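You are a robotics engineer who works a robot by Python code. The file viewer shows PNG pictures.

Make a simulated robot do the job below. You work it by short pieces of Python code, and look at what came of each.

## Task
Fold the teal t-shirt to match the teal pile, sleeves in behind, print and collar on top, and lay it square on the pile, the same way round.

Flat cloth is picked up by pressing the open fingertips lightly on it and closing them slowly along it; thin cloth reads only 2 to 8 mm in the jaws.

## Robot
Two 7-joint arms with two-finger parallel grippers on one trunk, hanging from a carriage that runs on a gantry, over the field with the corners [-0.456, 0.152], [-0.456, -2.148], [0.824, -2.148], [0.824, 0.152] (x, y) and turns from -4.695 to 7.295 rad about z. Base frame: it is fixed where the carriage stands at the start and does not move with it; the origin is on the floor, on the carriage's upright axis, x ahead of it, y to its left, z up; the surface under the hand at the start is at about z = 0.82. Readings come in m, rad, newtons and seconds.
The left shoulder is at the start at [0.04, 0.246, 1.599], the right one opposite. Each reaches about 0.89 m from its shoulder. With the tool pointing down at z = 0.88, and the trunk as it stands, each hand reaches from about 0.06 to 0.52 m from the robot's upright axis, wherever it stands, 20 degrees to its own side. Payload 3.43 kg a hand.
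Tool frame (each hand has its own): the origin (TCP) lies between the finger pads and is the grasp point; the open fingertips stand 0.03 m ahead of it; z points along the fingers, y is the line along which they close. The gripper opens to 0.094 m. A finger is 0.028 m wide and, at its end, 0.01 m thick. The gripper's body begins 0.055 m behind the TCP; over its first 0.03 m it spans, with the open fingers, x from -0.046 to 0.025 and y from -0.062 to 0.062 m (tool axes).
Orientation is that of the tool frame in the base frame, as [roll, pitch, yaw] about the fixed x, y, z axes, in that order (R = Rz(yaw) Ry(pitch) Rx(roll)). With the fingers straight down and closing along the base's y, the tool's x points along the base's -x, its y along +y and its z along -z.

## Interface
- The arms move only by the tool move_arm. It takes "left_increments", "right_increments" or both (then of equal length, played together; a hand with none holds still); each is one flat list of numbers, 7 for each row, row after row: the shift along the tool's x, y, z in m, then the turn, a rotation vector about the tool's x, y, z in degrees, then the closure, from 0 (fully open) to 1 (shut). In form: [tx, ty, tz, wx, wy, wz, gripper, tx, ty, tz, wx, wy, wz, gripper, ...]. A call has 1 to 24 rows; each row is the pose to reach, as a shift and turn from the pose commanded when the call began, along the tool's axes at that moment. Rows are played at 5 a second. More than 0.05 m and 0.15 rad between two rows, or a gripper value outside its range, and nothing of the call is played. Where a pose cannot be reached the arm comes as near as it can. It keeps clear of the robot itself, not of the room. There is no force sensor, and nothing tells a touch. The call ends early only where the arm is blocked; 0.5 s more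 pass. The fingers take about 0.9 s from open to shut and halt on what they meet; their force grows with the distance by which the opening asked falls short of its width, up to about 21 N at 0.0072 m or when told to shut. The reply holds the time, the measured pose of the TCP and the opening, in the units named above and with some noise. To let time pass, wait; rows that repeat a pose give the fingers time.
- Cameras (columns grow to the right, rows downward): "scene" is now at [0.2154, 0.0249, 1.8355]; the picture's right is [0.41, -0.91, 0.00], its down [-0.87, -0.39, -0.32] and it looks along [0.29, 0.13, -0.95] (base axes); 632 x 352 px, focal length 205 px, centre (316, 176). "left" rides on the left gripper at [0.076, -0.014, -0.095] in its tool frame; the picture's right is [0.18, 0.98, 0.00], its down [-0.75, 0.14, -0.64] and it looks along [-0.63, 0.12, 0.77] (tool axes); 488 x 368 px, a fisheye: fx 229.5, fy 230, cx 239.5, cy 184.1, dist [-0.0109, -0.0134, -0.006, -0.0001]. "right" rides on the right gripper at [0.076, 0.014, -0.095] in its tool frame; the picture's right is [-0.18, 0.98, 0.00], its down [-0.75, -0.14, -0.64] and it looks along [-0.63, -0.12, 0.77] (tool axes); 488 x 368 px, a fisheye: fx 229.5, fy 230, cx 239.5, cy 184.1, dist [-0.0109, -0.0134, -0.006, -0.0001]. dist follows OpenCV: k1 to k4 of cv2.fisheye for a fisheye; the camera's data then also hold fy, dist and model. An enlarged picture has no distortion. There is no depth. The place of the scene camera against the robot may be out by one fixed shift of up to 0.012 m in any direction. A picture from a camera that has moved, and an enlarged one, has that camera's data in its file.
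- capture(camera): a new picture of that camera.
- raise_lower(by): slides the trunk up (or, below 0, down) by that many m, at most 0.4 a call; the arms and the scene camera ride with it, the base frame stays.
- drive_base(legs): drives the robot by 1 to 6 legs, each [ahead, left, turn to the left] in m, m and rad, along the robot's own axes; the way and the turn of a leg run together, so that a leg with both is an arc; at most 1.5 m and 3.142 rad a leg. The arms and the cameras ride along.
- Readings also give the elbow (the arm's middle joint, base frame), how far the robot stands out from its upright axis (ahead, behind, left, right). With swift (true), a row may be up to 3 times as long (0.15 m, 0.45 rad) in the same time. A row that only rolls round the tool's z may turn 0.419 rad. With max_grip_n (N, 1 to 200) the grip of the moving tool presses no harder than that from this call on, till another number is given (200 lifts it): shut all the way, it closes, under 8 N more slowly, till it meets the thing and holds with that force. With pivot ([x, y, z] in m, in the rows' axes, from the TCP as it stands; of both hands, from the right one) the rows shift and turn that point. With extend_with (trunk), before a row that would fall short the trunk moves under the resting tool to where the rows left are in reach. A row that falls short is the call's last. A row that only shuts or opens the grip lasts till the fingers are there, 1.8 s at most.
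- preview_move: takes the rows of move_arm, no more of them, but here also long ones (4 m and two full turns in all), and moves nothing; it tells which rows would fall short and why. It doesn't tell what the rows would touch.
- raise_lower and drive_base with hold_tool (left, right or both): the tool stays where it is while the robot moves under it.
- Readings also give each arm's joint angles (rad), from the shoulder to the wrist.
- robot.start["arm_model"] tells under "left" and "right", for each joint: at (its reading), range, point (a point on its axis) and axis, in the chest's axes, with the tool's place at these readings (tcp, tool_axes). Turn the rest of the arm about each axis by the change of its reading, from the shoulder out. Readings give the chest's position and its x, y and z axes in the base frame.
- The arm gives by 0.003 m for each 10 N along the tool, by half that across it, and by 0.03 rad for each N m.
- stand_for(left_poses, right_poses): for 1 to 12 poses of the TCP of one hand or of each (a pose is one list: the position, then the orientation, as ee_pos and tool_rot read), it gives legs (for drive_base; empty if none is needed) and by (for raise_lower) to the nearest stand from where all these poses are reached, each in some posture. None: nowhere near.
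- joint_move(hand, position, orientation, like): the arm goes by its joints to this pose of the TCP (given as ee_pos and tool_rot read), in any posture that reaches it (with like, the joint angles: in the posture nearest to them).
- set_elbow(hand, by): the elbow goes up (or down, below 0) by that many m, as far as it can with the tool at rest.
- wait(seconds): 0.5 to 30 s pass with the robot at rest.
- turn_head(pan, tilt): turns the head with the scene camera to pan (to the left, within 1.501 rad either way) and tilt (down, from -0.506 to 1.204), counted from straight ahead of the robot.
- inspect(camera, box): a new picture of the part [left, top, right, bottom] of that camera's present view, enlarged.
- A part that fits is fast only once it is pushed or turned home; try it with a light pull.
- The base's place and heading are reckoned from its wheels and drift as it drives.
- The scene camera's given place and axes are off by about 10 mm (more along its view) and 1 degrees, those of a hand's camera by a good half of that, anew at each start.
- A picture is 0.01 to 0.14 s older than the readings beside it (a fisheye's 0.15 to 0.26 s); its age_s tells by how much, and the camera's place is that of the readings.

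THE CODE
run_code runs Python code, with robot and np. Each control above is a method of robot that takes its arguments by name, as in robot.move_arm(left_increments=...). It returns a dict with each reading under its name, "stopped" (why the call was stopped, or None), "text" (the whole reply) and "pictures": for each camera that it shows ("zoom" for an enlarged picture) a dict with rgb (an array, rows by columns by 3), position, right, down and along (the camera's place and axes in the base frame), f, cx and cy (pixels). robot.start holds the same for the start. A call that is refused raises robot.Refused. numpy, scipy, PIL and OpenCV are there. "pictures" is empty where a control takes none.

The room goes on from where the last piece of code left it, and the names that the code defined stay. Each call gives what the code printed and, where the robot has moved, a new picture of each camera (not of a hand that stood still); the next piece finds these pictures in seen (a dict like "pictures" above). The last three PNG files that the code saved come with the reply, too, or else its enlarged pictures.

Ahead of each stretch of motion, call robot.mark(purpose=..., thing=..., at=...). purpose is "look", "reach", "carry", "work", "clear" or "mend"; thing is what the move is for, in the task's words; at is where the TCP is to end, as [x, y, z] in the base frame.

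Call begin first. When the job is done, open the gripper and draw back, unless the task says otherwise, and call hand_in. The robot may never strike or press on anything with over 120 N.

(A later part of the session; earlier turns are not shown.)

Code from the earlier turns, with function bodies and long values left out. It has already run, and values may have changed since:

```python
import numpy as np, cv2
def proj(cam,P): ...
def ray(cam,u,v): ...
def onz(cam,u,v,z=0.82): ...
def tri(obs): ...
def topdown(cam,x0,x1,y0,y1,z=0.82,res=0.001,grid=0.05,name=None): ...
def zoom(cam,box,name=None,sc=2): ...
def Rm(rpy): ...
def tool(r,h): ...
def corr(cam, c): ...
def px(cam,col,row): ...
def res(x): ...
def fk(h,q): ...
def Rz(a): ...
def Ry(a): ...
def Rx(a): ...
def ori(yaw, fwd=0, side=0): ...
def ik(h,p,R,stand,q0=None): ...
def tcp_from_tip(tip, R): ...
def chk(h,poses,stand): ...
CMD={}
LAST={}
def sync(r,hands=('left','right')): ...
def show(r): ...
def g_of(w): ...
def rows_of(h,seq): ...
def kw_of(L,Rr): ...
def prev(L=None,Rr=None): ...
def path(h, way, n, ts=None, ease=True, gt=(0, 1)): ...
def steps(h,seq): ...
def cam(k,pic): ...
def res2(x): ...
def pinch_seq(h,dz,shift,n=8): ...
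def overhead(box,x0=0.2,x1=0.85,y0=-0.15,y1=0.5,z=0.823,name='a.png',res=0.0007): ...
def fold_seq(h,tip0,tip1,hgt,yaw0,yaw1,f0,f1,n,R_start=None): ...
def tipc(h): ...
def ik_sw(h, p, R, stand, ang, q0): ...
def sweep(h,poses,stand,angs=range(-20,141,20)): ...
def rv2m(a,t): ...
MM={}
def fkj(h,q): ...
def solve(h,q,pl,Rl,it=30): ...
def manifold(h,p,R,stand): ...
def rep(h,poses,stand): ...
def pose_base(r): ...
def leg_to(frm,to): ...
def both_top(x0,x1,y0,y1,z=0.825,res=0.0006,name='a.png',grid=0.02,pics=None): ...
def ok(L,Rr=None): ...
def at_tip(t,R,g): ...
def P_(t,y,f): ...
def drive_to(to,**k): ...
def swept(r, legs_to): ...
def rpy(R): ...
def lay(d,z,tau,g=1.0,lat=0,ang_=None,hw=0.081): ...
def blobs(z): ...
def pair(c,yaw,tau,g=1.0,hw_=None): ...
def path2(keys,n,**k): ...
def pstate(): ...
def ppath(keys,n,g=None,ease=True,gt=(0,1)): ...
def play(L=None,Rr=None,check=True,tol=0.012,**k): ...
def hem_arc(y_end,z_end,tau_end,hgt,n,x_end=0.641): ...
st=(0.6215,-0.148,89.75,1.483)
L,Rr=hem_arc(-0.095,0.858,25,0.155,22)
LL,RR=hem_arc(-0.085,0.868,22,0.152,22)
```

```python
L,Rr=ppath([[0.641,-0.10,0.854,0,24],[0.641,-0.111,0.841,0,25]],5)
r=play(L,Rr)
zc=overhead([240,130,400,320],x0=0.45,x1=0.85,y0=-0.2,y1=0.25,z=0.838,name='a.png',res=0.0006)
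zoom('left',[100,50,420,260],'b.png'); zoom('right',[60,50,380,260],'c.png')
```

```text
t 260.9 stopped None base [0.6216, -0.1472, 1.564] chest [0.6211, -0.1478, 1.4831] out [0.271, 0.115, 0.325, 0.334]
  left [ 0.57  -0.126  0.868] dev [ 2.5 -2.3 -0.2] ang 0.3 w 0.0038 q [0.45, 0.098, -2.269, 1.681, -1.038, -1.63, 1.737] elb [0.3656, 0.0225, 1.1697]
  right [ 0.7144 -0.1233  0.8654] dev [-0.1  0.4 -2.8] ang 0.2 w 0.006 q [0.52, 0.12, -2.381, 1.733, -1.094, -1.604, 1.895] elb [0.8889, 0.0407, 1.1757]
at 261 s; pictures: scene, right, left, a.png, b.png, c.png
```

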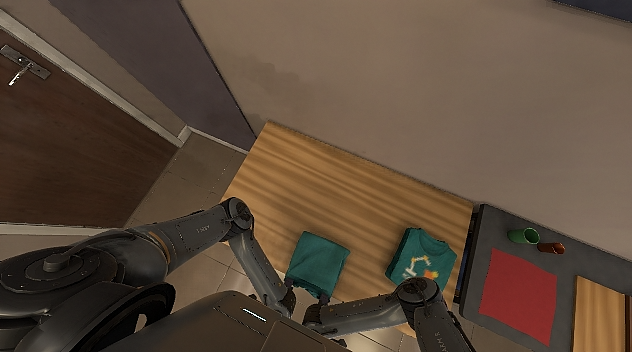

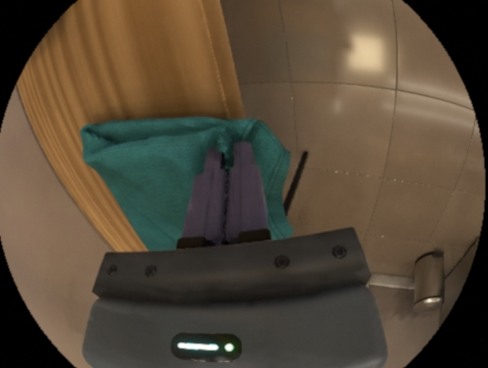

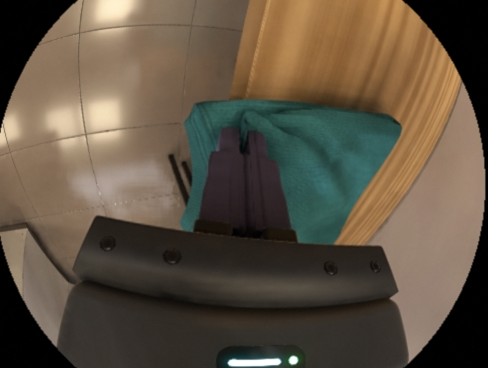

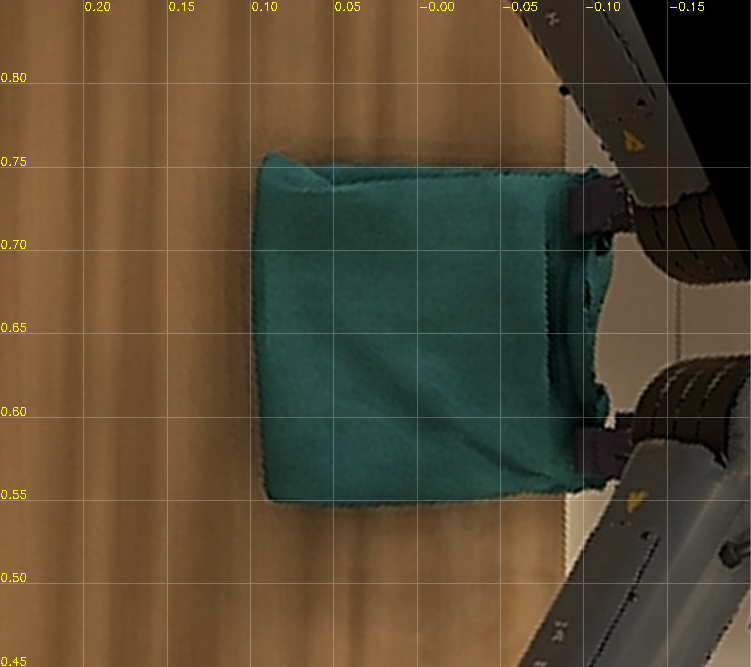

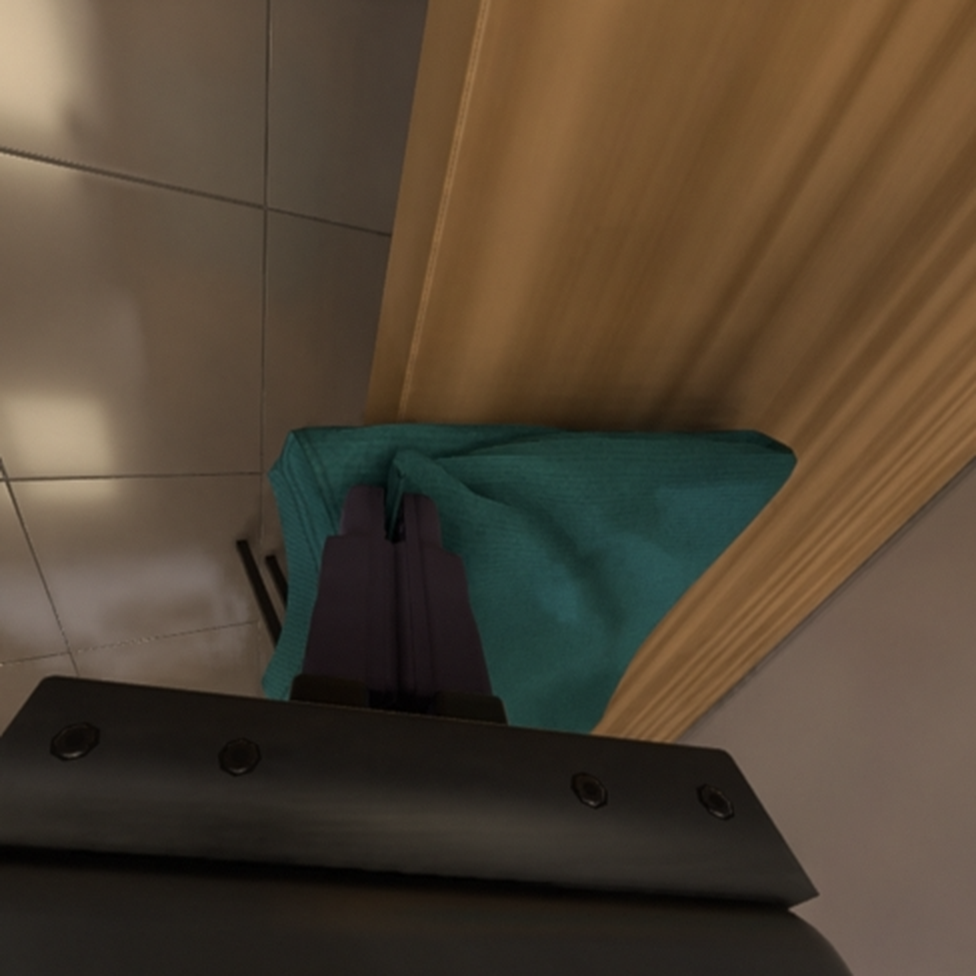

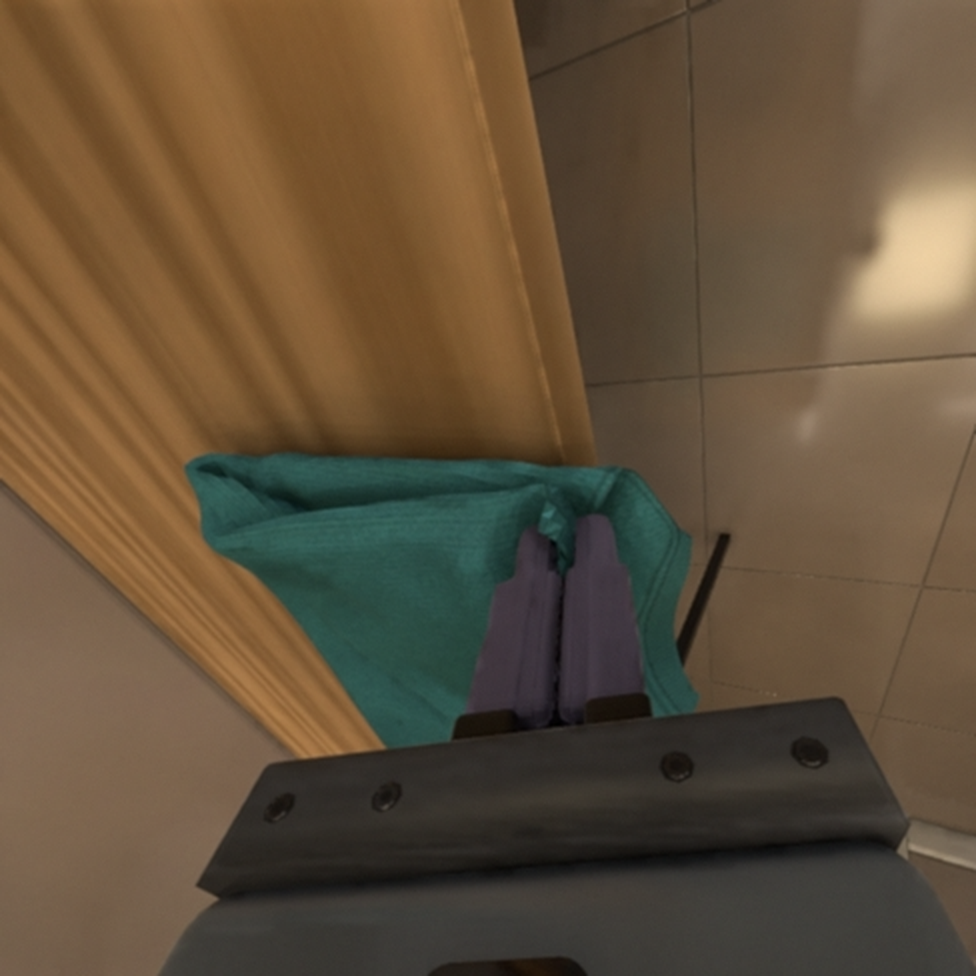

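```python
L=[];Rr=[]
for w,dy,z in [(0.012,-0.002,0.841),(0.022,-0.008,0.839),(0.032,-0.014,0.837),(0.04,-0.021,0.835),(0.04,-0.028,0.834),(0.04,-0.036,0.834),(0.04,-0.046,0.837),(0.04,-0.06,0.846)]:
    a_,b_=pair([0.641,-0.111+dy,z],0,25,g_of(w),0.0735); L.append(a_); Rr.append(b_)
prev(L,Rr)
for y in (-0.5,-0.58,-0.66):
  for cz in (1.48,1.38,1.28):
    st=(0.64,y,90,cz); out=[]
    for c,t in (([0.64,-0.16,0.805],90),([0.64,-0.098,0.828],90),([0.64,-0.098,0.828],75)):
        p,R,_=pair(c,0,t,1,0.076)[0]
        M=manifold('left',p,R,st)
        if M:
            b=max(M,key=lambda m:m[1]); out.append('%.2f q%s e%s'%(b[1],np.round(b[0],1),np.round(b[2][3],2)))
        else: out.append('NONE')
    print(y,cz); [print('    ',o) for o in out]
```

```text
every row is in reach
-0.5 1.48
     0.18 q[ 0.  -0.2  0.1  0.2 -0.2  1.3 -2. ] e[ 0.47 -0.43  1.15]
     0.18 q[ 0.1 -0.2  0.2  0.3 -0.6  1.2 -2.4] e[ 0.46 -0.41  1.15]
     0.41 q[-0.   0.  -1.   0.8  1.   0.2 -0.9] e[ 0.42 -0.46  1.14]
-0.5 1.38
     0.41 q[-0.3  0.  -0.8  1.1  1.1  0.6 -1.1] e[ 0.41 -0.54  1.05]
     0.45 q[-0.2  0.1 -0.9  1.1  1.   0.5 -1.1] e[ 0.4  -0.51  1.04]
     0.56 q[-0.3  0.2 -0.9  1.5  0.9  0.1 -1.3] e[ 0.36 -0.53  1.05]
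-0.5 1.28
     0.55 q[-0.5  0.2 -0.9  1.6  0.9  0.4 -1.4] e[ 0.36 -0.59  0.97]
     0.57 q[-0.4  0.2 -0.8  1.7  0.9  0.3 -1.5] e[ 0.36 -0.56  0.96]
     0.59 q[-0.4  0.2 -0.8  1.9  0.8 -0.1 -1.6] e[ 0.35 -0.57  0.96]
-0.58 1.48
     NONE
     NONE
     0.38 q[ 0.4 -0.  -2.2  0.5  1.1 -0.7 -0.1] e[ 0.43 -0.42  1.16]
-0.58 1.38
     0.40 q[-0.1  0.  -0.9  0.9  1.1  0.5 -1. ] e[ 0.42 -0.56  1.04]
     0.43 q[ 0.   0.  -0.9  1.   1.   0.3 -1. ] e[ 0.41 -0.52  1.04]
     0.56 q[-0.   0.2 -1.   1.3  0.9 -0.1 -1.2] e[ 0.36 -0.53  1.04]
-0.58 1.28
     0.56 q[-0.3  0.2 -0.9  1.5  0.9  0.3 -1.4] e[ 0.36 -0.61  0.95]
     0.56 q[-0.1  0.2 -0.8  1.5  0.9  0.2 -1.4] e[ 0.36 -0.57  0.94]
     0.59 q[-0.2  0.2 -0.8  1.7  0.8 -0.2 -1.5] e[ 0.35 -0.57  0.94]
-0.66 1.48
     NONE
     NONE
     0.16 q[ 0.3 -0.2 -0.3  0.4  0.4  0.6 -1.4] e[ 0.48 -0.51  1.17]
-0.66 1.38
     0.34 q[ 0.1 -0.1 -1.   0.6  1.1  0.3 -0.8] e[ 0.44 -0.56  1.05]
     0.34 q[ 0.3 -0.1 -1.1  0.6  1.1  0.2 -0.7] e[ 0.44 -0.51  1.06]
     0.56 q[ 0.2  0.2 -1.1  1.1  0.9 -0.2 -1. ] e[ 0.37 -0.53  1.05]
-0.66 1.28
     0.53 q[-0.1  0.1 -0.9  1.4  0.9  0.2 -1.3] e[ 0.37 -0.62  0.94]
     0.54 q[ 0.1  0.2 -0.9  1.3  0.9  0.  -1.2] e[ 0.37 -0.57  0.95]
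     0.62 q[ 0.1  0.2 -0.9  1.5  0.8 -0.3 -1.3] e[ 0.34 -0.56  0.95]
at 261 s; pictures: scene
```

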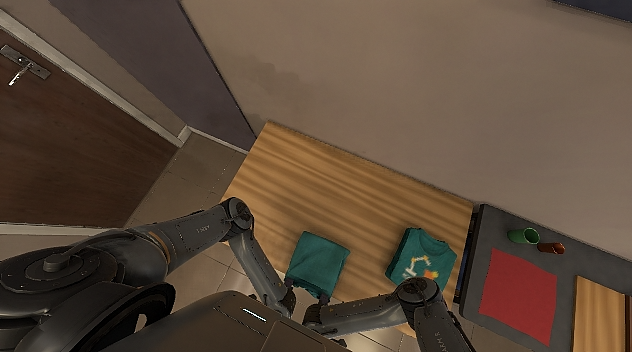

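```python
robot.mark(purpose='clear',thing='teal t-shirt (let go of the hem)',at=((L[-1][0]+Rr[-1][0])/2).tolist())
r=play(L,Rr)
zc=overhead([240,130,400,320],x0=0.45,x1=0.85,y0=-0.2,y1=0.25,z=0.834,name='a.png',res=0.0006)
zoom('left',[150,50,440,260],'b.png'); zoom('right',[40,50,330,260],'c.png')
```

```text
t 263.0 stopped None base [0.6216, -0.1472, 1.564] chest [0.6211, -0.1477, 1.4831] out [0.27, 0.176, 0.321, 0.338]
  left [ 0.5689 -0.1848  0.8742] dev [ 1.4 -1.1  1. ] ang 0.3 w 0.0403 q [0.325, 0.082, -2.3, 1.644, -0.983, -1.735, 1.717] elb [0.3715, -0.0166, 1.1536]
  right [ 0.7142 -0.1833  0.8722] dev [-0.3  0.4 -1. ] ang 0.2 w 0.04 q [0.374, 0.126, -2.389, 1.695, -1.04, -1.735, 1.854] elb [0.8875, -0.0106, 1.1588]
at 263 s; pictures: scene, right, left, a.png, b.png, c.png
```

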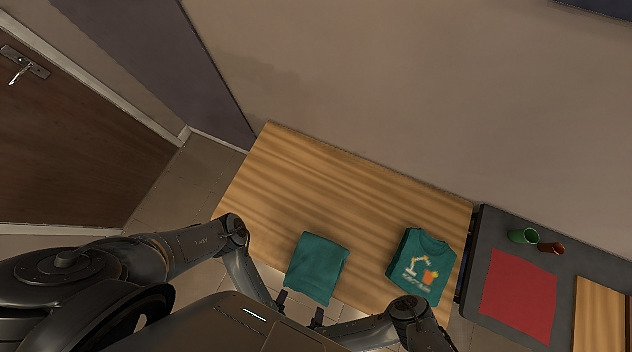

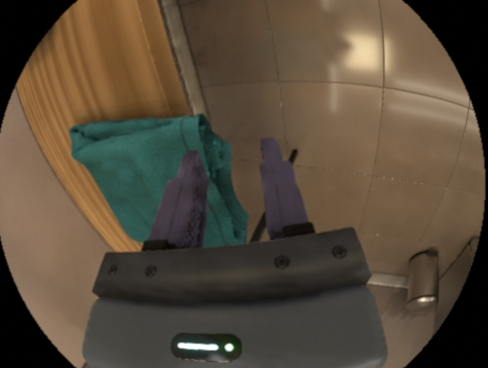

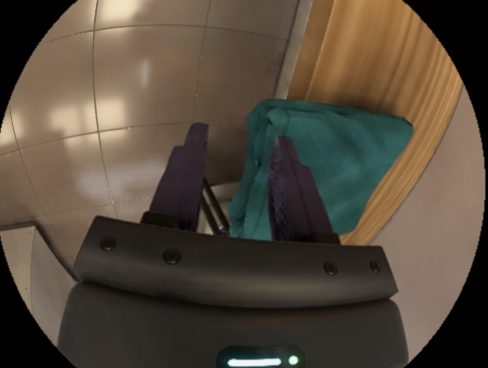

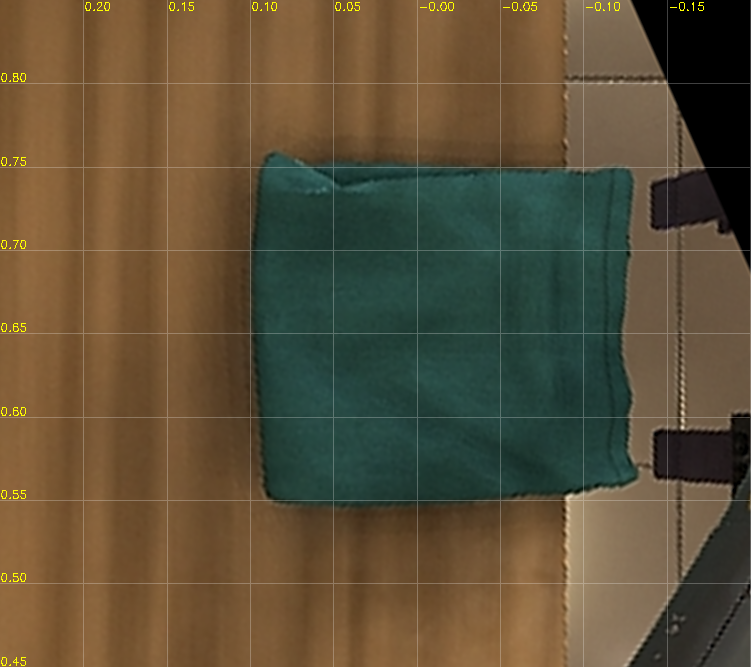

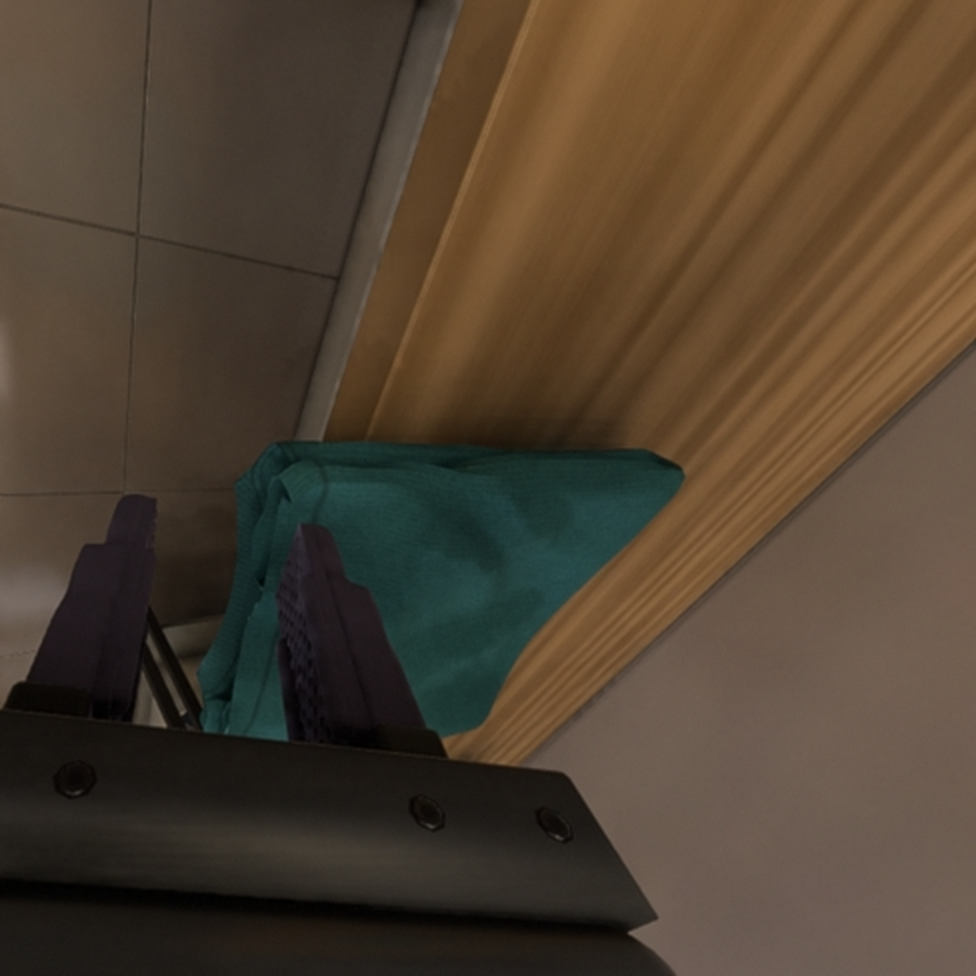

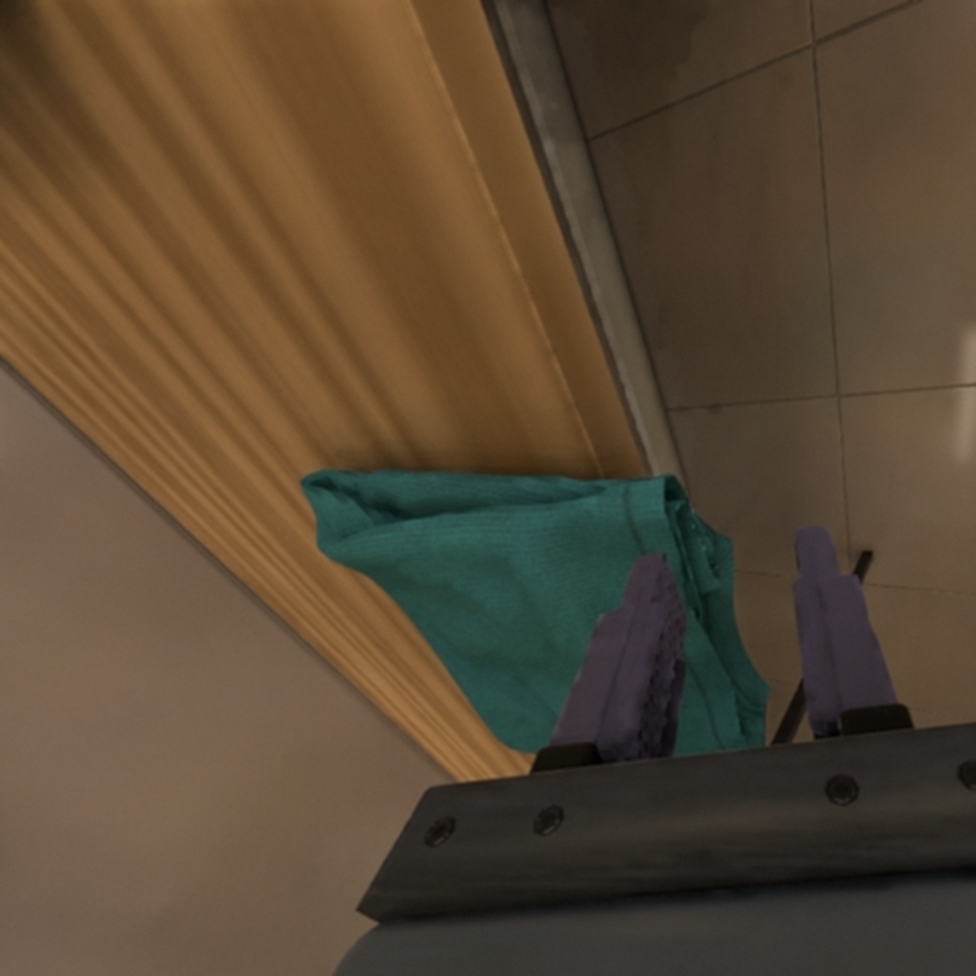

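```python
robot.mark(purpose='reach',thing='teal t-shirt (overhanging shoulders)',at=[0.641,-0.128,0.825])
r=drive_to([0.641,-0.51,90],hold_tool='both')
r=robot.raise_lower(by=-0.13,hold_tool='both'); sync(r); show(r); print(pose_base(r)); print(pstate())
```

```text
t 270.6 stopped None base [0.6421, -0.5033, 1.563] chest [0.6418, -0.5029, 1.4841] out [0.422, 0.094, 0.319, 0.314]
  left [ 0.5703 -0.1756  0.8742] dev [0. 0. 0.] ang 0.0 w 0.0403 q [1.18, 0.066, -2.471, 1.644, -0.654, -0.885, 1.55] elb [0.3929, -0.1594, 1.3333]
  right [ 0.7179 -0.176   0.8718] dev [0. 0. 0.] ang 0.0 w 0.04 q [1.223, -0.007, -2.562, 1.642, -0.628, -0.84, 1.637] elb [0.8687, -0.155, 1.3447]
[ 0.6418 -0.5029 89.7479  1.4841]
t 273.2 stopped None base [0.6421, -0.5034, 1.563] chest [0.6407, -0.5023, 1.3535] out [0.448, 0.094, 0.354, 0.333]
  left [ 0.5703 -0.1755  0.8746] dev [0. 0. 0.] ang 0.0 w 0.0403 q [1.368, 0.166, -2.236, 2.016, -1.145, -0.89, 1.88] elb [0.3651, -0.135, 1.2698]
  right [ 0.7182 -0.176   0.8723] dev [0. 0. 0.] ang 0.0 w 0.04 q [1.454, 0.091, -2.344, 2.025, -1.04, -0.84, 1.922] elb [0.8948, -0.1328, 1.2932]
[ 0.6407 -0.5023 89.7479  1.3535]
[np.float64(0.6442189811047065), np.float64(-0.1630645663655002), np.float64(0.846264190336663), np.float64(-0.23548973000560833), np.float64(25.12816792038764), np.float64(0.07403411784230415)]
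at 273 s; pictures: scene, right, left
```

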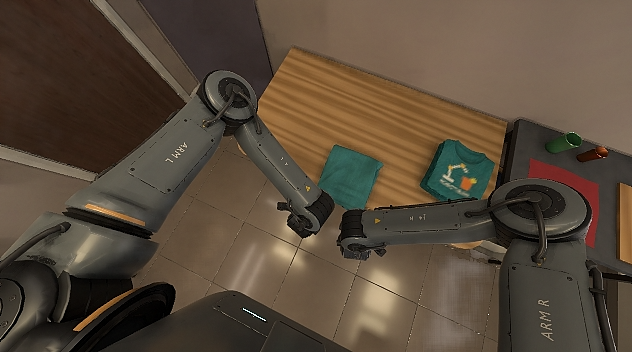

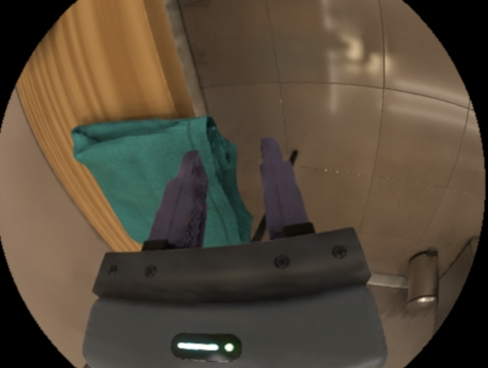

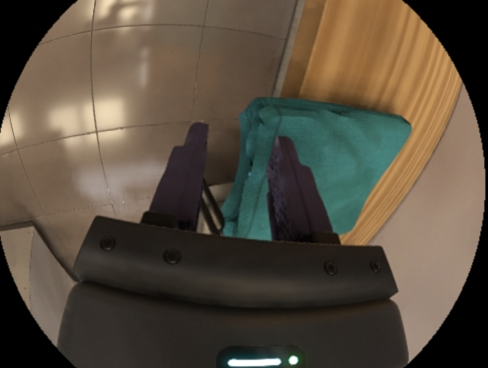

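```python
L,Rr=ppath([[0.642,-0.175,0.828,0,58,0.076],[0.641,-0.16,0.81,0,88,0.076]],14,g=0.0,gt=(0.3,0.8))
print(steps('left',L)); prev(L,Rr)
st=tuple(pose_base(LAST['r']))
for h,Q in(('left',L),('right',Rr)):
    for i in (0,4,7,10,13):
        M=manifold(h,Q[i][0],Q[i][1],st)
        print(h,i,sorted([(round(m[0][2],1),round(m[1],2)) for m in M]))
```

```text
.1), np.float64(0.04)), (np.float64(-1.1), np.float64(0.06)), (np.float64(-1.0), np.float64(0.09)), (np.float64(-0.9), np.float64(0.12)), (np.float64(-0.9), np.float64(0.16)), (np.float64(-0.8), np.float64(0.19)), (np.float64(-0.8), np.float64(0.23)), (np.float64(-0.7), np.float64(0.26)), (np.float64(-0.7), np.float64(0.28)), (np.float64(-0.6), np.float64(0.13)), (np.float64(-0.6), np.float64(0.2)), (np.float64(-0.5), np.float64(0.06))]
left 4 [(np.float64(-1.6), np.float64(0.03)), (np.float64(-1.5), np.float64(0.08)), (np.float64(-1.4), np.float64(0.13)), (np.float64(-1.3), np.float64(0.17)), (np.float64(-1.2), np.float64(0.22)), (np.float64(-1.2), np.float64(0.27)), (np.float64(-1.1), np.float64(0.32)), (np.float64(-1.0), np.float64(0.37)), (np.float64(-1.0), np.float64(0.43)), (np.float64(-0.9), np.float64(0.48)), (np.float64(-0.8), np.float64(0.51)), (np.float64(-0.8), np.float64(0.53)), (np.float64(-0.7), np.float64(0.4)), (np.float64(-0.7), np.float64(0.46)), (np.float64(-0.7), np.float64(0.46)), (np.float64(-0.6), np.float64(0.34)), (np.float64(-0.5), np.float64(0.21)), (np.float64(-0.5), np.float64(0.28)), (np.float64(-0.4), np.float64(0.08)), (np.float64(-0.4), np.float64(0.15)), (np.float64(-0.3), np.float64(0.01))]
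left 7 [(np.float64(-1.6), np.float64(0.02)), (np.float64(-1.5), np.float64(0.08)), (np.float64(-1.4), np.float64(0.13)), (np.float64(-1.4), np.float64(0.18)), (np.float64(-1.3), np.float64(0.24)), (np.float64(-1.2), np.float64(0.29)), (np.float64(-1.1), np.float64(0.35)), (np.float64(-1.1), np.float64(0.41)), (np.float64(-1.0), np.float64(0.47)), (np.float64(-0.9), np.float64(0.53)), (np.float64(-0.9), np.float64(0.59)), (np.float64(-0.8), np.float64(0.56)), (np.float64(-0.7), np.float64(0.47)), (np.float64(-0.7), np.float64(0.47)), (np.float64(-0.7), np.float64(0.52)), (np.float64(-0.6), np.float64(0.42)), (np.float64(-0.5), np.float64(0.32)), (np.float64(-0.5), np.float64(0.37)), (np.float64(-0.4), np.float64(0.2)), (np.float64(-0.4), np.float64(0.26)), (np.float64(-0.3), np.float64(0.08)), (np.float64(-0.3), np.float64(0.14)), (np.float64(-0.2), np.float64(0.02))]
left 10 [(np.float64(-1.5), np.float64(0.01)), (np.float64(-1.5), np.float64(0.07)), (np.float64(-1.4), np.float64(0.12)), (np.float64(-1.3), np.float64(0.17)), (np.float64(-1.2), np.float64(0.23)), (np.float64(-1.2), np.float64(0.29)), (np.float64(-1.1), np.float64(0.35)), (np.float64(-1.0), np.float64(0.41)), (np.float64(-0.9), np.float64(0.48)), (np.float64(-0.9), np.float64(0.54)), (np.float64(-0.8), np.float64(0.54)), (np.float64(-0.7), np.float64(0.47)), (np.float64(-0.7), np.float64(0.47)), (np.float64(-0.7), np.float64(0.51)), (np.float64(-0.6), np.float64(0.4)), (np.float64(-0.6), np.float64(0.43)), (np.float64(-0.5), np.float64(0.36)), (np.float64(-0.4), np.float64(0.27)), (np.float64(-0.4), np.float64(0.31)), (np.float64(-0.3), np.float64(0.18)), (np.float64(-0.3), np.float64(0.23)), (np.float64(-0.2), np.float64(0.09)), (np.float64(-0.2), np.float64(0.13)), (np.float64(-0.1), np.float64(0.04))]
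left 13 [(np.float64(-1.4), np.float64(0.03)), (np.float64(-1.3), np.float64(0.08)), (np.float64(-1.2), np.float64(0.14)), (np.float64(-1.2), np.float64(0.19)), (np.float64(-1.1), np.float64(0.25)), (np.float64(-1.0), np.float64(0.31)), (np.float64(-1.0), np.float64(0.38)), (np.float64(-0.9), np.float64(0.45)), (np.float64(-0.8), np.float64(0.46)), (np.float64(-0.8), np.float64(0.49)), (np.float64(-0.7), np.float64(0.44)), (np.float64(-0.7), np.float64(0.44)), (np.float64(-0.6), np.float64(0.38)), (np.float64(-0.6), np.float64(0.41)), (np.float64(-0.5), np.float64(0.33)), (np.float64(-0.5), np.float64(0.36)), (np.float64(-0.4), np.float64(0.26)), (np.float64(-0.4), np.float64(0.3)), (np.float64(-0.3), np.float64(0.2)), (np.float64(-0.3), np.float64(0.23)), (np.float64(-0.2), np.float64(0.13)), (np.float64(-0.2), np.float64(0.16)), (np.float64(-0.1), np.float64(0.09)), (np.float64(0.0), np.float64(0.03)), (np.float64(-0.0), np.float64(0.06))]
right 0 [(np.float64(-2.5), np.float64(0.02)), (np.float64(-2.5), np.float64(0.07)), (np.float64(-2.4), np.float64(0.12)), (np.float64(-2.4), np.float64(0.18)), (np.float64(-2.3), np.float64(0.24)), (np.float64(-2.3), np.float64(0.3)), (np.float64(-2.2), np.float64(0.27)), (np.float64(-2.1), np.float64(0.19)), (np.float64(-2.1), np.float64(0.23)), (np.float64(-2.0), np.float64(0.16)), (np.float64(-1.9), np.float64(0.1)), (np.float64(-1.9), np.float64(0.13)), (np.float64(-1.8), np.float64(0.08)), (np.float64(-1.7), np.float64(0.06)), (np.float64(-1.6), np.float64(0.04)), (np.float64(-1.6), np.float64(0.05)), (np.float64(-1.5), np.float64(0.05)), (np.float64(-1.5), np.float64(0.16)), (np.float64(-1.5), np.float64(0.22)), (np.float64(-1.5), np.float64(0.29)), (np.float64(-1.5), np.float64(0.37)), (np.float64(-1.5), np.float64(0.43)), (np.float64(-1.5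), np.float64(0.44)), (np.float64(-1.5), np.float64(0.44)), (np.float64(-1.5), np.float64(0.45)), (np.float64(-1.5), np.float64(0.45)), (np.float64(-1.5), np.float64(0.45)), (np.float64(-1.5), np.float64(0.46)), (np.float64(-1.5), np.float64(0.47)), (np.float64(-1.4), np.float64(0.07)), (np.float64(-1.4), np.float64(0.07)), (np.float64(-1.4), np.float64(0.1)), (np.float64(-1.4), np.float64(0.11)), (np.float64(-1.4), np.float64(0.43)), (np.float64(-1.4), np.float64(0.43)), (np.float64(-1.4), np.float64(0.43)), (np.float64(-1.4), np.float64(0.43)), (np.float64(-1.4), np.float64(0.43)), (np.float64(-1.3), np.float64(0.05)), (np.float64(-1.3), np.float64(0.16)), (np.float64(-1.3), np.float64(0.22)), (np.float64(-1.3), np.float64(0.29)), (np.float64(-1.3), np.float64(0.37)), (np.float64(-1.3), np.float64(0.43)), (np.float64(-1.3), np.float64(0.43)), (np.float64(-1.3), np.float64(0.43)), (np.float64(-1.3), np.float64(0.43)), (np.float64(-1.3), np.float64(0.44)), (np.float64(-1.3), np.float64(0.44)), (np.float64(-1.3), np.float64(0.44)), (np.float64(-1.3), np.float64(0.45)), (np.float64(-1.3), np.float64(0.45)), (np.float64(-1.3), np.float64(0.45)), (np.float64(-1.3), np.float64(0.46)), (np.float64(-1.3), np.float64(0.47)), (np.float64(-1.2), np.float64(0.04)), (np.float64(-1.2), np.float64(0.05)), (np.float64(-1.1), np.float64(0.07)), (np.float64(-1.0), np.float64(0.09)), (np.float64(-1.0), np.float64(0.12)), (np.float64(-0.9), np.float64(0.15)), (np.float64(-0.9), np.float64(0.18)), (np.float64(-0.8), np.float64(0.22)), (np.float64(-0.7), np.float64(0.26)), (np.float64(-0.7), np.float64(0.3)), (np.float64(-0.6), np.float64(0.18)), (np.float64(-0.6), np.float64(0.25)), (np.float64(-0.5), np.float64(0.04)), (np.float64(-0.5), np.float64(0.11))]
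right 4 [(np.float64(-2.6), np.float64(0.01)), (np.float64(-2.5), np.float64(0.04)), (np.float64(-2.5), np.float64(0.06)), (np.float64(-2.5), np.float64(0.09)), (np.float64(-2.4), np.float64(0.12)), (np.float64(-2.4), np.float64(0.15)), (np.float64(-2.4), np.float64(0.18)), (np.float64(-2.3), np.float64(0.22)), (np.float64(-2.3), np.float64(0.25)), (np.float64(-2.3), np.float64(0.25)), (np.float64(-2.3), np.float64(0.28)), (np.float64(-2.3), np.float64(0.31)), (np.float64(-2.2), np.float64(0.34)), (np.float64(-2.2), np.float64(0.38)), (np.float64(-2.2), np.float64(0.41)), (np.float64(-2.1), np.float64(0.41)), (np.float64(-2.1), np.float64(0.41)), (np.float64(-2.1), np.float64(0.42)), (np.float64(-2.0), np.float64(0.17)), (np.float64(-2.0), np.float64(0.26)), (np.float64(-2.0), np.float64(0.35)), (np.float64(-1.9), np.float64(0.07))]
right 7 [(np.float64(-2.5), np.float64(0.02)), (np.float64(-2.5), np.float64(0.06)), (np.float64(-2.5), np.float64(0.06)), (np.float64(-2.5), np.float64(0.1)), (np.float64(-2.4), np.float64(0.14)), (np.float64(-2.4), np.float64(0.15)), (np.float64(-2.3), np.float64(0.1)), (np.float64(-2.3), np.float64(0.12)), (np.float64(-2.3), np.float64(0.13)), (np.float64(-2.2), np.float64(0.06)), (np.float64(-2.2), np.float64(0.08)), (np.float64(-2.1), np.float64(0.01)), (np.float64(-2.1), np.float64(0.04))]
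right 10 []
right 13 []
at 273 s; pictures: scene
```

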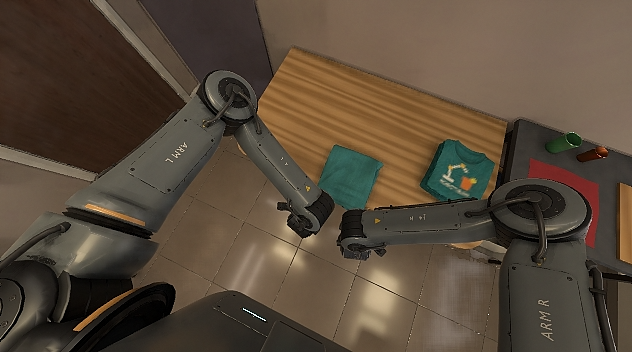

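```python
prev(L,Rr)
am=robot.start['arm_model']['left']
print({k:(v if k!='joints' else None) for k,v in am.items()} if isinstance(am,dict) else am)
```

```text
left hand would fall short: row 12, 13, 14 (row 12: joint 3, 6 at its end (1 is at the shoulder); short by 0.006 m and 0.105 rad; another posture of the arm reaches the last pose; with extend_with the robot looks for a place from which the rows are in reach)
right hand would fall short: row 5, 6, 7, 8, 9, 10, 11, 12, 13, 14 (row 5: joint 3, 5 at its end (1 is at the shoulder); short by 0.005 m and 0.07 rad; another posture of the arm reaches the last pose; with extend_with the robot looks for a place from which the rows are in reach)
{'at': [-0.50719, -0.08465, 0.17122, 2.23646, 0.06597, -1.72316, -0.25587], 'range': [[-1.15192, 2.96706], [-0.40143, 2.56563], [-2.56563, 2.56563], [0.03491, 2.51327], [-1.46608, 1.46608], [-2.00713, 2.00713], [-3.00197, 3.00197]], 'point': [[0.04, 0.1732, 0.0], [0.04, 0.2462, 0.0], [-0.0092, 0.2376, -0.0885], [-0.0973, 0.2229, -0.3104], [0.1821, 0.2766, -0.2985], [0.2568, 0.2962, -0.2866], [0.2568, 0.2962, -0.3416]], 'axis': [[0.0, -1.0, 0.0], [0.8741, 0.0, -0.4858], [0.484, 0.0845, 0.871], [0.1893, -0.9819, -0.01], [-0.1469, -0.0384, 0.9884], [0.2529, -0.9675, 0.0], [0.0, 0.0, 1.0]], 'slides': [False, False, False, False, False, False, False], 'tcp': [0.2568, 0.2962, -0.4766], 'tool_axes': [[-1.0, 0.0001, 0.0], [0.0001, 1.0, 0.0], [0.0, 0.0, -1.0]]}
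at 273 s; pictures: scene
```

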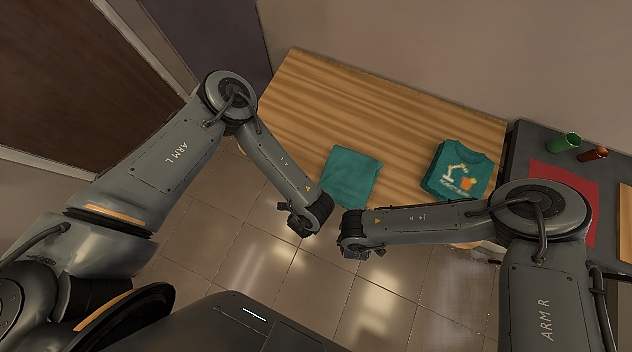

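```python
def manifold_q(h,p,R,stand,q0,N=70,st=0.12):
    bx,by,hd,cz=stand; B=Rz(hd); pl=B.T@(np.array(p)-[bx,by,cz]); Rl=B.T@R; lo,hi=MM[h][5:]
    q0,ok_,pts,J=solve(h,np.array(q0,float),pl,Rl)
    if not ok_: return []
    out=[]
    for sg in(1,-1):
        q=q0.copy(); J=fkj(h,q)[3]; nv=np.linalg.svd(J)[2][-1]; nv=nv*np.sign(nv[2])*sg; br=[]
        for k in range(N):
            q,ok_,pts,J=solve(h,q+nv*st*(k>0),pl,Rl,8)
            mg=np.minimum(q-lo,hi-q).min()
            if not ok_ or mg<-0.1: break
            br.append((q.copy(),mg,pts@B.T+[bx,by,cz]))
            n2=np.linalg.svd(J)[2][-1]; nv=n2*np.sign(n2@nv)
        out=br[::-1]+out[1:] if sg<0 else br
    return out
r=LAST['r']
for h in ('left','right'):
    M=manifold_q(h,*CMD[h],st,r[h+'_joint angles'])
    for m in M[::3]: print(h,np.round(m[0],2),'%.2f'%m[1],np.round(m[2][3],2))
```

```text
left [ 1.71 -0.33 -2.66  2.05 -0.73 -0.66  2.25] -0.10 [ 0.52 -0.15  1.37]
left [ 1.6  -0.13 -2.52  2.04 -0.9  -0.74  2.11] 0.05 [ 0.46 -0.13  1.34]
left [ 1.47  0.06 -2.36  2.02 -1.06 -0.83  1.98] 0.21 [ 0.4  -0.13  1.3 ]
left [ 1.31  0.21 -2.17  2.01 -1.2  -0.92  1.84] 0.27 [ 0.35 -0.14  1.25]
left [ 1.14  0.32 -1.96  1.99 -1.33 -1.02  1.72] 0.14 [ 0.32 -0.17  1.2 ]
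left [ 0.95  0.4  -1.74  1.98 -1.44 -1.13  1.6 ] 0.03 [ 0.29 -0.2   1.16]
left [ 0.75  0.43 -1.51  1.96 -1.53 -1.23  1.48] -0.07 [ 0.28 -0.24  1.12]
right [ 1.7  -0.3  -2.66  2.05 -0.73 -0.68  2.21] -0.10 [ 0.78 -0.14  1.37]
right [ 1.59 -0.09 -2.51  2.04 -0.89 -0.76  2.06] 0.05 [ 0.84 -0.13  1.33]
right [ 1.45  0.09 -2.35  2.03 -1.04 -0.84  1.92] 0.22 [ 0.9  -0.13  1.29]
right [ 1.3   0.24 -2.16  2.01 -1.18 -0.94  1.79] 0.29 [ 0.94 -0.15  1.25]
right [ 1.12  0.36 -1.95  2.   -1.29 -1.04  1.65] 0.17 [ 0.98 -0.17  1.2 ]
right [ 0.93  0.43 -1.72  1.98 -1.39 -1.14  1.52] 0.07 [ 1.   -0.21  1.16]
right [ 0.73  0.46 -1.49  1.97 -1.47 -1.24  1.38] -0.00 [ 1.01 -0.25  1.12]
right [ 0.54  0.47 -1.27  1.97 -1.5  -1.33  1.21] -0.03 [ 1.01 -0.29  1.09]
right [ 0.39  0.47 -1.1   1.98 -1.4  -1.41  0.97] 0.07 [ 1.02 -0.33  1.07]
right [ 0.31  0.49 -1.04  2.01 -1.19 -1.43  0.71] 0.28 [ 1.02 -0.36  1.06]
right [ 0.26  0.53 -1.03  2.04 -0.94 -1.44  0.46] 0.48 [ 1.03 -0.37  1.06]
right [ 0.23  0.56 -1.05  2.06 -0.67 -1.45  0.23] 0.46 [ 1.04 -0.38  1.06]
right [ 0.21  0.58 -1.09  2.07 -0.4  -1.45 -0.  ] 0.44 [ 1.05 -0.39  1.06]
right [ 0.2   0.59 -1.15  2.08 -0.12 -1.45 -0.23] 0.43 [ 1.05 -0.39  1.07]
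right [ 0.21  0.59 -1.21  2.08  0.15 -1.45 -0.45] 0.43 [ 1.05 -0.39  1.06]
right [ 0.21  0.58 -1.27  2.07  0.43 -1.45 -0.68] 0.44 [ 1.05 -0.39  1.06]
right [ 0.22  0.55 -1.33  2.06  0.7  -1.45 -0.9 ] 0.46 [ 1.04 -0.39  1.06]
right [ 0.22  0.51 -1.36  2.03  0.96 -1.44 -1.14] 0.48 [ 1.03 -0.39  1.05]
right [ 0.21  0.45 -1.37  2.01  1.21 -1.43 -1.39] 0.26 [ 1.01 -0.39  1.04]
right [ 0.16  0.38 -1.32  1.98  1.42 -1.4  -1.66] 0.05 [ 0.99 -0.4   1.03]
right [ 0.04  0.29 -1.16  1.97  1.5  -1.32 -1.9 ] -0.03 [ 0.96 -0.44  1.02]
right [-0.12  0.16 -0.97  1.98  1.45 -1.2  -2.09] 0.02 [ 0.92 -0.49  1.02]
right [-0.26 -0.   -0.78  1.99  1.35 -1.09 -2.24] 0.12 [ 0.86 -0.53  1.02]
right [-0.39 -0.19 -0.62  2.01  1.22 -0.97 -2.39] 0.21 [ 0.81 -0.56  1.04]
right [-0.49 -0.4  -0.47  2.02  1.08 -0.87 -2.54] 0.00 [ 0.74 -0.58  1.07]
at 273 s; pictures: none, as the robot has not moved
```

```python
r=LAST['r']
def track(h,q0,poses,stand):
    bx,by,hd,cz=stand; B=Rz(hd); q=np.array(q0,float)
    for p,R in poses:
        q,ok_,pts,J=solve(h,q,B.T@(np.array(p)-[bx,by,cz]),B.T@R)
    return q
k0=np.array(pstate())
for hw_ in (0.076,0.13):
  for y in (-0.17,-0.23):
    for tau in (0,12,25,38,50):
        res=[]
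        for j,h in enumerate(('left','right')):
            k1=np.array([0.641,y,0.846,0,tau,hw_])
            ps=[pair((k0+(k1-k0)*t)[:3],0,(k0+(k1-k0)*t)[4],1,(k0+(k1-k0)*t)[5])[j][:2] for t in np.linspace(0.2,1,5)]
            q=track(h,r[h+'_joint angles'],ps,st)
            M=manifold_q(h,*ps[-1],st,q,N=45)
            mg=[m[1] for m in M if m[0][2]>-2.2]; q5=[m[0][4] for m in M if m[0][2]>-2.2]
            # bottleneck until q5 passes 0
            i=next((i for i,v in enumerate(q5) if v>0),None)
            res.append('%.2f'%min(mg[:i]) if i else 'none')
        print(hw_,y,tau,res)
# joint-space straight line
tgt=pair([0.641,-0.17,0.81],0,88,0,0.076)
qL=max(manifold('left',tgt[0][0],tgt[0][1],st),key=lambda m:m[1])[0]; print(np.round(qL,2))
B=Rz(st[2])
for t in np.linspace(0,1,9):
    q=np.array(r['left_joint angles'])*(1-t)+qL*t
    o=fkj('left',q); print(round(t,2),np.round(B@o[0]+[st[0],st[1],st[3]],3),np.round(B@o[1][:,2],2))
```

```text
0.076 -0.17 0 ['none', 'none']
0.076 -0.17 12 ['none', 'none']
0.076 -0.17 25 ['none', '-0.09']
0.076 -0.17 38 ['none', 'none']
0.076 -0.17 50 ['none', 'none']
0.076 -0.23 0 ['none', 'none']
0.076 -0.23 12 ['none', 'none']
0.076 -0.23 25 ['none', 'none']
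0.076 -0.23 38 ['none', 'none']
0.076 -0.23 50 ['none', 'none']
0.13 -0.17 0 ['none', 'none']
0.13 -0.17 12 ['none', 'none']
0.13 -0.17 25 ['0.29', '0.30']
0.13 -0.17 38 ['0.25', '0.37']
0.13 -0.17 50 ['none', 'none']
0.13 -0.23 0 ['none', 'none']
0.13 -0.23 12 ['none', 'none']
0.13 -0.23 25 ['-0.09', '-0.05']
0.13 -0.23 38 ['none', 'none']
0.13 -0.23 50 ['none', 'none']
[-0.41  0.09 -0.83  1.33  0.96  0.52 -1.27]
0.0 [ 0.569 -0.176  0.874] [-0.    0.42 -0.91]
0.12 [ 0.685 -0.268  0.85 ] [ 0.25  0.1  -0.96]
0.25 [ 0.801 -0.325  0.879] [ 0.57 -0.13 -0.81]
0.38 [ 0.89  -0.326  0.935] [ 0.84 -0.15 -0.52]
0.5 [ 0.93  -0.272  0.981] [ 0.98  0.04 -0.21]
0.62 [ 0.906 -0.193  0.986] [ 0.92  0.38 -0.  ]
0.75 [ 0.824 -0.134  0.943] [0.69 0.72 0.06]
0.88 [ 0.701 -0.132  0.873] [0.35 0.94 0.02]
1.0 [ 0.565 -0.2    0.811] [ 0.    1.   -0.03]
at 273 s; pictures: none, as the robot has not moved
```

```python
for keys in ([[0.641,-0.175,0.846,0,28,0.13],[0.641,-0.18,0.83,0,55,0.13],[0.641,-0.165,0.81,0,88,0.076]],
             [[0.641,-0.175,0.846,0,20,0.16],[0.641,-0.18,0.83,0,50,0.16],[0.641,-0.165,0.81,0,88,0.076]],
             [[0.641,-0.175,0.846,0,35,0.18],[0.641,-0.18,0.83,0,65,0.18],[0.641,-0.165,0.81,0,88,0.076]]):
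    L,Rr=ppath(keys,22,g=0.0,gt=(0.5,0.9)); print(robot.preview_move(**kw_of(L,Rr))['text'][:420]); print()
for hw_,tau in ((0.11,30),(0.125,32)):
  for j,h in enumerate(('left','right')):
    k1=np.array([0.641,-0.175,0.846,0,tau,hw_])
    ps=[pair((k0+(k1-k0)*t)[:3],0,(k0+(k1-k0)*t)[4],1,(k0+(k1-k0)*t)[5])[j][:2] for t in np.linspace(0.2,1,5)]
    q=track(h,r[h+'_joint angles'],ps,st); M=manifold_q(h,*ps[-1],st,q,N=45)
    print(hw_,tau,h,' '.join('%.3f/%.1f/%.2f'%(m[2][3,2],m[0][4],m[1]) for m in M[::3]))
```

```text
left hand would fall short: row 16, 17, 18, 19, 20, 21, 22 (row 16: joint 3, 6 at its end (1 is at the shoulder); short by 0.007 m and 0.07 rad; another posture of the arm reaches the last pose; with extend_with the robot looks for a place from which the rows are in reach)
right hand would fall short: row 16, 17, 18, 19, 20, 21, 22 (row 16: joint 3, 6 at its end (1 is at the shoulder); short by 0.006 m and 0.052 rad;

left hand would fall short: row 16, 17, 18, 19, 20, 21, 22 (row 16: joint 3, 6 at its end (1 is at the shoulder); short by 0.008 m and 0.07 rad; another posture of the arm reaches the last pose; with extend_with the robot looks for a place from which the rows are in reach)
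right hand would fall short: row 16, 17, 18, 19, 20, 21, 22 (row 16: joint 3, 6 at its end (1 is at the shoulder); short by 0.007 m and 0.052 rad;

left hand would fall short: row 9 (row 9: joint 3 at its end (1 is at the shoulder); short by 0.004 m and 0.07 rad; another posture of the arm reaches the last pose; with extend_with the robot looks for a place from which the rows are in reach)
right hand would fall short: row 14, 15, 16, 17, 18, 19, 20, 21, 22 (row 14: joint 3, 6 at its end (1 is at the shoulder); short by 0.007 m and 0.087 rad; another posture of t

0.11 30 left 1.331/-0.9/-0.08 1.298/-1.1/0.07 1.259/-1.2/0.24 1.219/-1.2/0.23 1.183/-1.3/0.21 1.156/-1.2/0.27 1.141/-1.0/0.41 1.135/-0.8/0.39 1.133/-0.6/0.37 1.132/-0.3/0.36 1.129/-0.1/0.36 1.124/0.2/0.36 1.116/0.5/0.37 1.105/0.7/0.38 1.090/1.0/0.40 1.072/1.1/0.32 1.053/1.2/0.22
0.11 30 right 1.329/-0.9/-0.06 1.294/-1.1/0.09 1.255/-1.2/0.26 1.215/-1.2/0.24 1.180/-1.2/0.23 1.154/-1.2/0.30 1.140/-1.0/0.41 1.135/-0.8/0.39 1.132/-0.5/0.37 1.130/-0.3/0.37 1.127/-0.0/0.36 1.121/0.3/0.37 1.112/0.5/0.37 1.100/0.8/0.39 1.084/1.0/0.40 1.066/1.2/0.30 1.048/1.2/0.23
0.125 32 left 1.314/-1.0/-0.06 1.282/-1.1/0.09 1.246/-1.2/0.26 1.214/-1.2/0.31 1.190/-1.1/0.39 1.177/-0.9/0.38 1.171/-0.7/0.36 1.168/-0.4/0.35 1.164/-0.2/0.34 1.158/0.1/0.34 1.149/0.3/0.35 1.137/0.6/0.36 1.121/0.8/0.37 1.101/1.0/0.39 1.080/1.1/0.34 1.061/1.2/0.30 1.046/1.1/0.32
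0.125 32 right 1.321/-1.0/-0.09 1.290/-1.1/0.06 1.255/-1.1/0.22 1.221/-1.1/0.32 1.195/-1.1/0.39 1.180/-0.9/0.38 1.172/-0.7/0.37 1.168/-0.5/0.36 1.164/-0.2/0.35 1.158/0.0/0.35 1.149/0.3/0.35 1.137/0.6/0.36 1.121/0.8/0.37 1.102/1.0/0.39 1.081/1.1/0.37 1.061/1.1/0.32 1.046/1.1/0.33
at 273 s; pictures: scene
```

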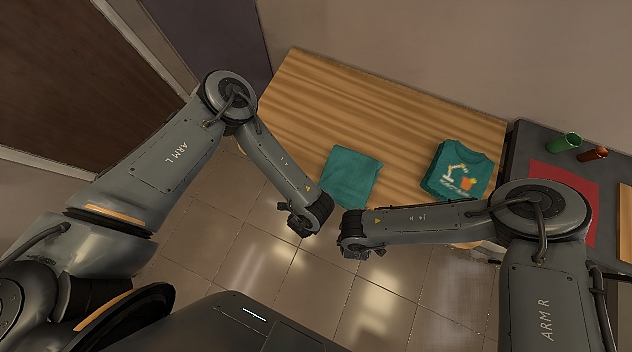

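```python
L,Rr=ppath([[0.641,-0.18,0.843,0,33,0.125]],5,g=0.0)
r=play(L,Rr)
for h in ('left','right'):
    by=1.075-LAST['r'][h+'_elbow'][2]
    r=robot.set_elbow(hand=h,by=float(by)); show(r)
L,Rr=ppath([[0.641,-0.18,0.825,0,62,0.10],[0.641,-0.165,0.81,0,88,0.076]],11)
print(steps('left',L)); prev(L,Rr)
```

```text
t 274.7 stopped None base [0.6421, -0.5034, 1.563] chest [0.6412, -0.5028, 1.353] out [0.435, 0.094, 0.392, 0.387]
  left [ 0.5145 -0.1981  0.8693] dev [-1.5 -1.8  1.1] ang 0.3 w 0.094 q [1.281, 0.279, -2.309, 2.115, -1.211, -1.199, 1.946] elb [0.327, -0.1479, 1.2376]
  right [ 0.7644 -0.1963  0.8678] dev [-1.6  0.  -0.4] ang 0.3 w 0.0941 q [1.288, 0.264, -2.314, 2.103, -1.182, -1.19, 1.927] elb [0.9554, -0.1508, 1.2395]
t 277.2 stopped None base [0.6421, -0.5034, 1.563] chest [0.6413, -0.5028, 1.3534] out [0.435, 0.094, 0.535, 0.387]
  left [ 0.5155 -0.1961  0.8699] dev [-0.5  0.2  1.7] ang 0.3 w 0.094 q [0.824, 0.752, -2.042, 2.164, 0.414, -1.367, -0.066] elb [0.1868, -0.2748, 1.1623]
  right [ 0.7643 -0.1961  0.8682] dev [-1.7  0.2  0. ] ang 0.2 w 0.0941 q [1.288, 0.264, -2.314, 2.103, -1.182, -1.19, 1.925] elb [0.9554, -0.1508, 1.2395]
t 279.8 stopped None base [0.6421, -0.5034, 1.563] chest [0.6413, -0.5029, 1.3535] out [0.372, 0.094, 0.535, 0.532]
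  left [ 0.5155 -0.1963  0.8696] dev [-0.5  0.   1.4] ang 0.3 w 0.094 q [0.827, 0.75, -2.049, 2.162, 0.414, -1.367, -0.061] elb [0.1829, -0.2735, 1.1616]
  right [ 0.7643 -0.1964  0.8681] dev [-1.7 -0.1 -0.1] ang 0.2 w 0.0941 q [0.81, 0.742, -2.026, 2.154, 0.41, -1.363, -0.075] elb [1.0959, -0.2789, 1.1595]
(np.float64(0.008909602221470619), 0.11102459190224256)
every row is in reach
at 280 s; pictures: scene, right, left
```

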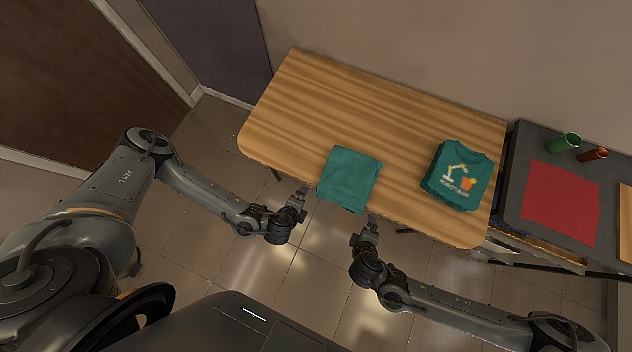

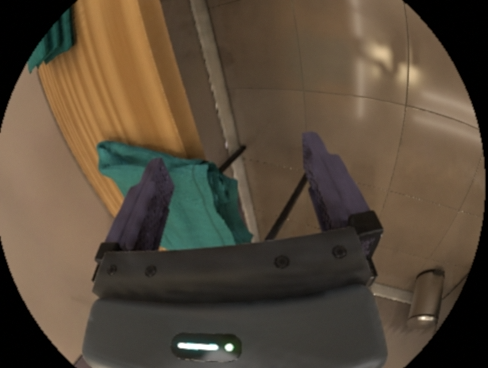

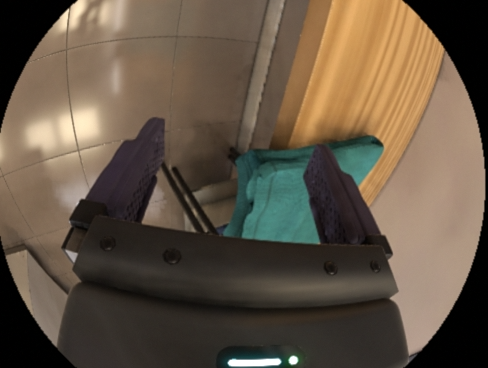

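```python
r=play(L,Rr)
zoom('left',[120,40,420,250],'b.png'); zoom('right',[50,40,350,250],'c.png')
zc=zoom('scene',[290,120,410,240],'a.png')
PRE={h:robot.capture(camera=h)['pictures'][h] for h in ('left','right')}
```

```text
t 287.4 stopped None base [0.6421, -0.5034, 1.563] chest [0.6407, -0.5024, 1.3536] out [0.341, 0.136, 0.344, 0.342]
  left [ 0.5656 -0.1965  0.8121] dev [ 0.6 -1.5  1.1] ang 0.3 w 0.094 q [-0.337, 0.124, -0.942, 1.293, 1.077, 0.443, -1.182] elb [0.3764, -0.556, 1.0278]
  right [ 0.7146 -0.1946  0.8114] dev [-2.4  0.4  0.4] ang 0.2 w 0.0941 q [-0.34, 0.119, -0.932, 1.302, 1.054, 0.449, -1.203] elb [0.9027, -0.5585, 1.0294]
at 287 s; pictures: scene, right, left, b.png, c.png, a.png
```

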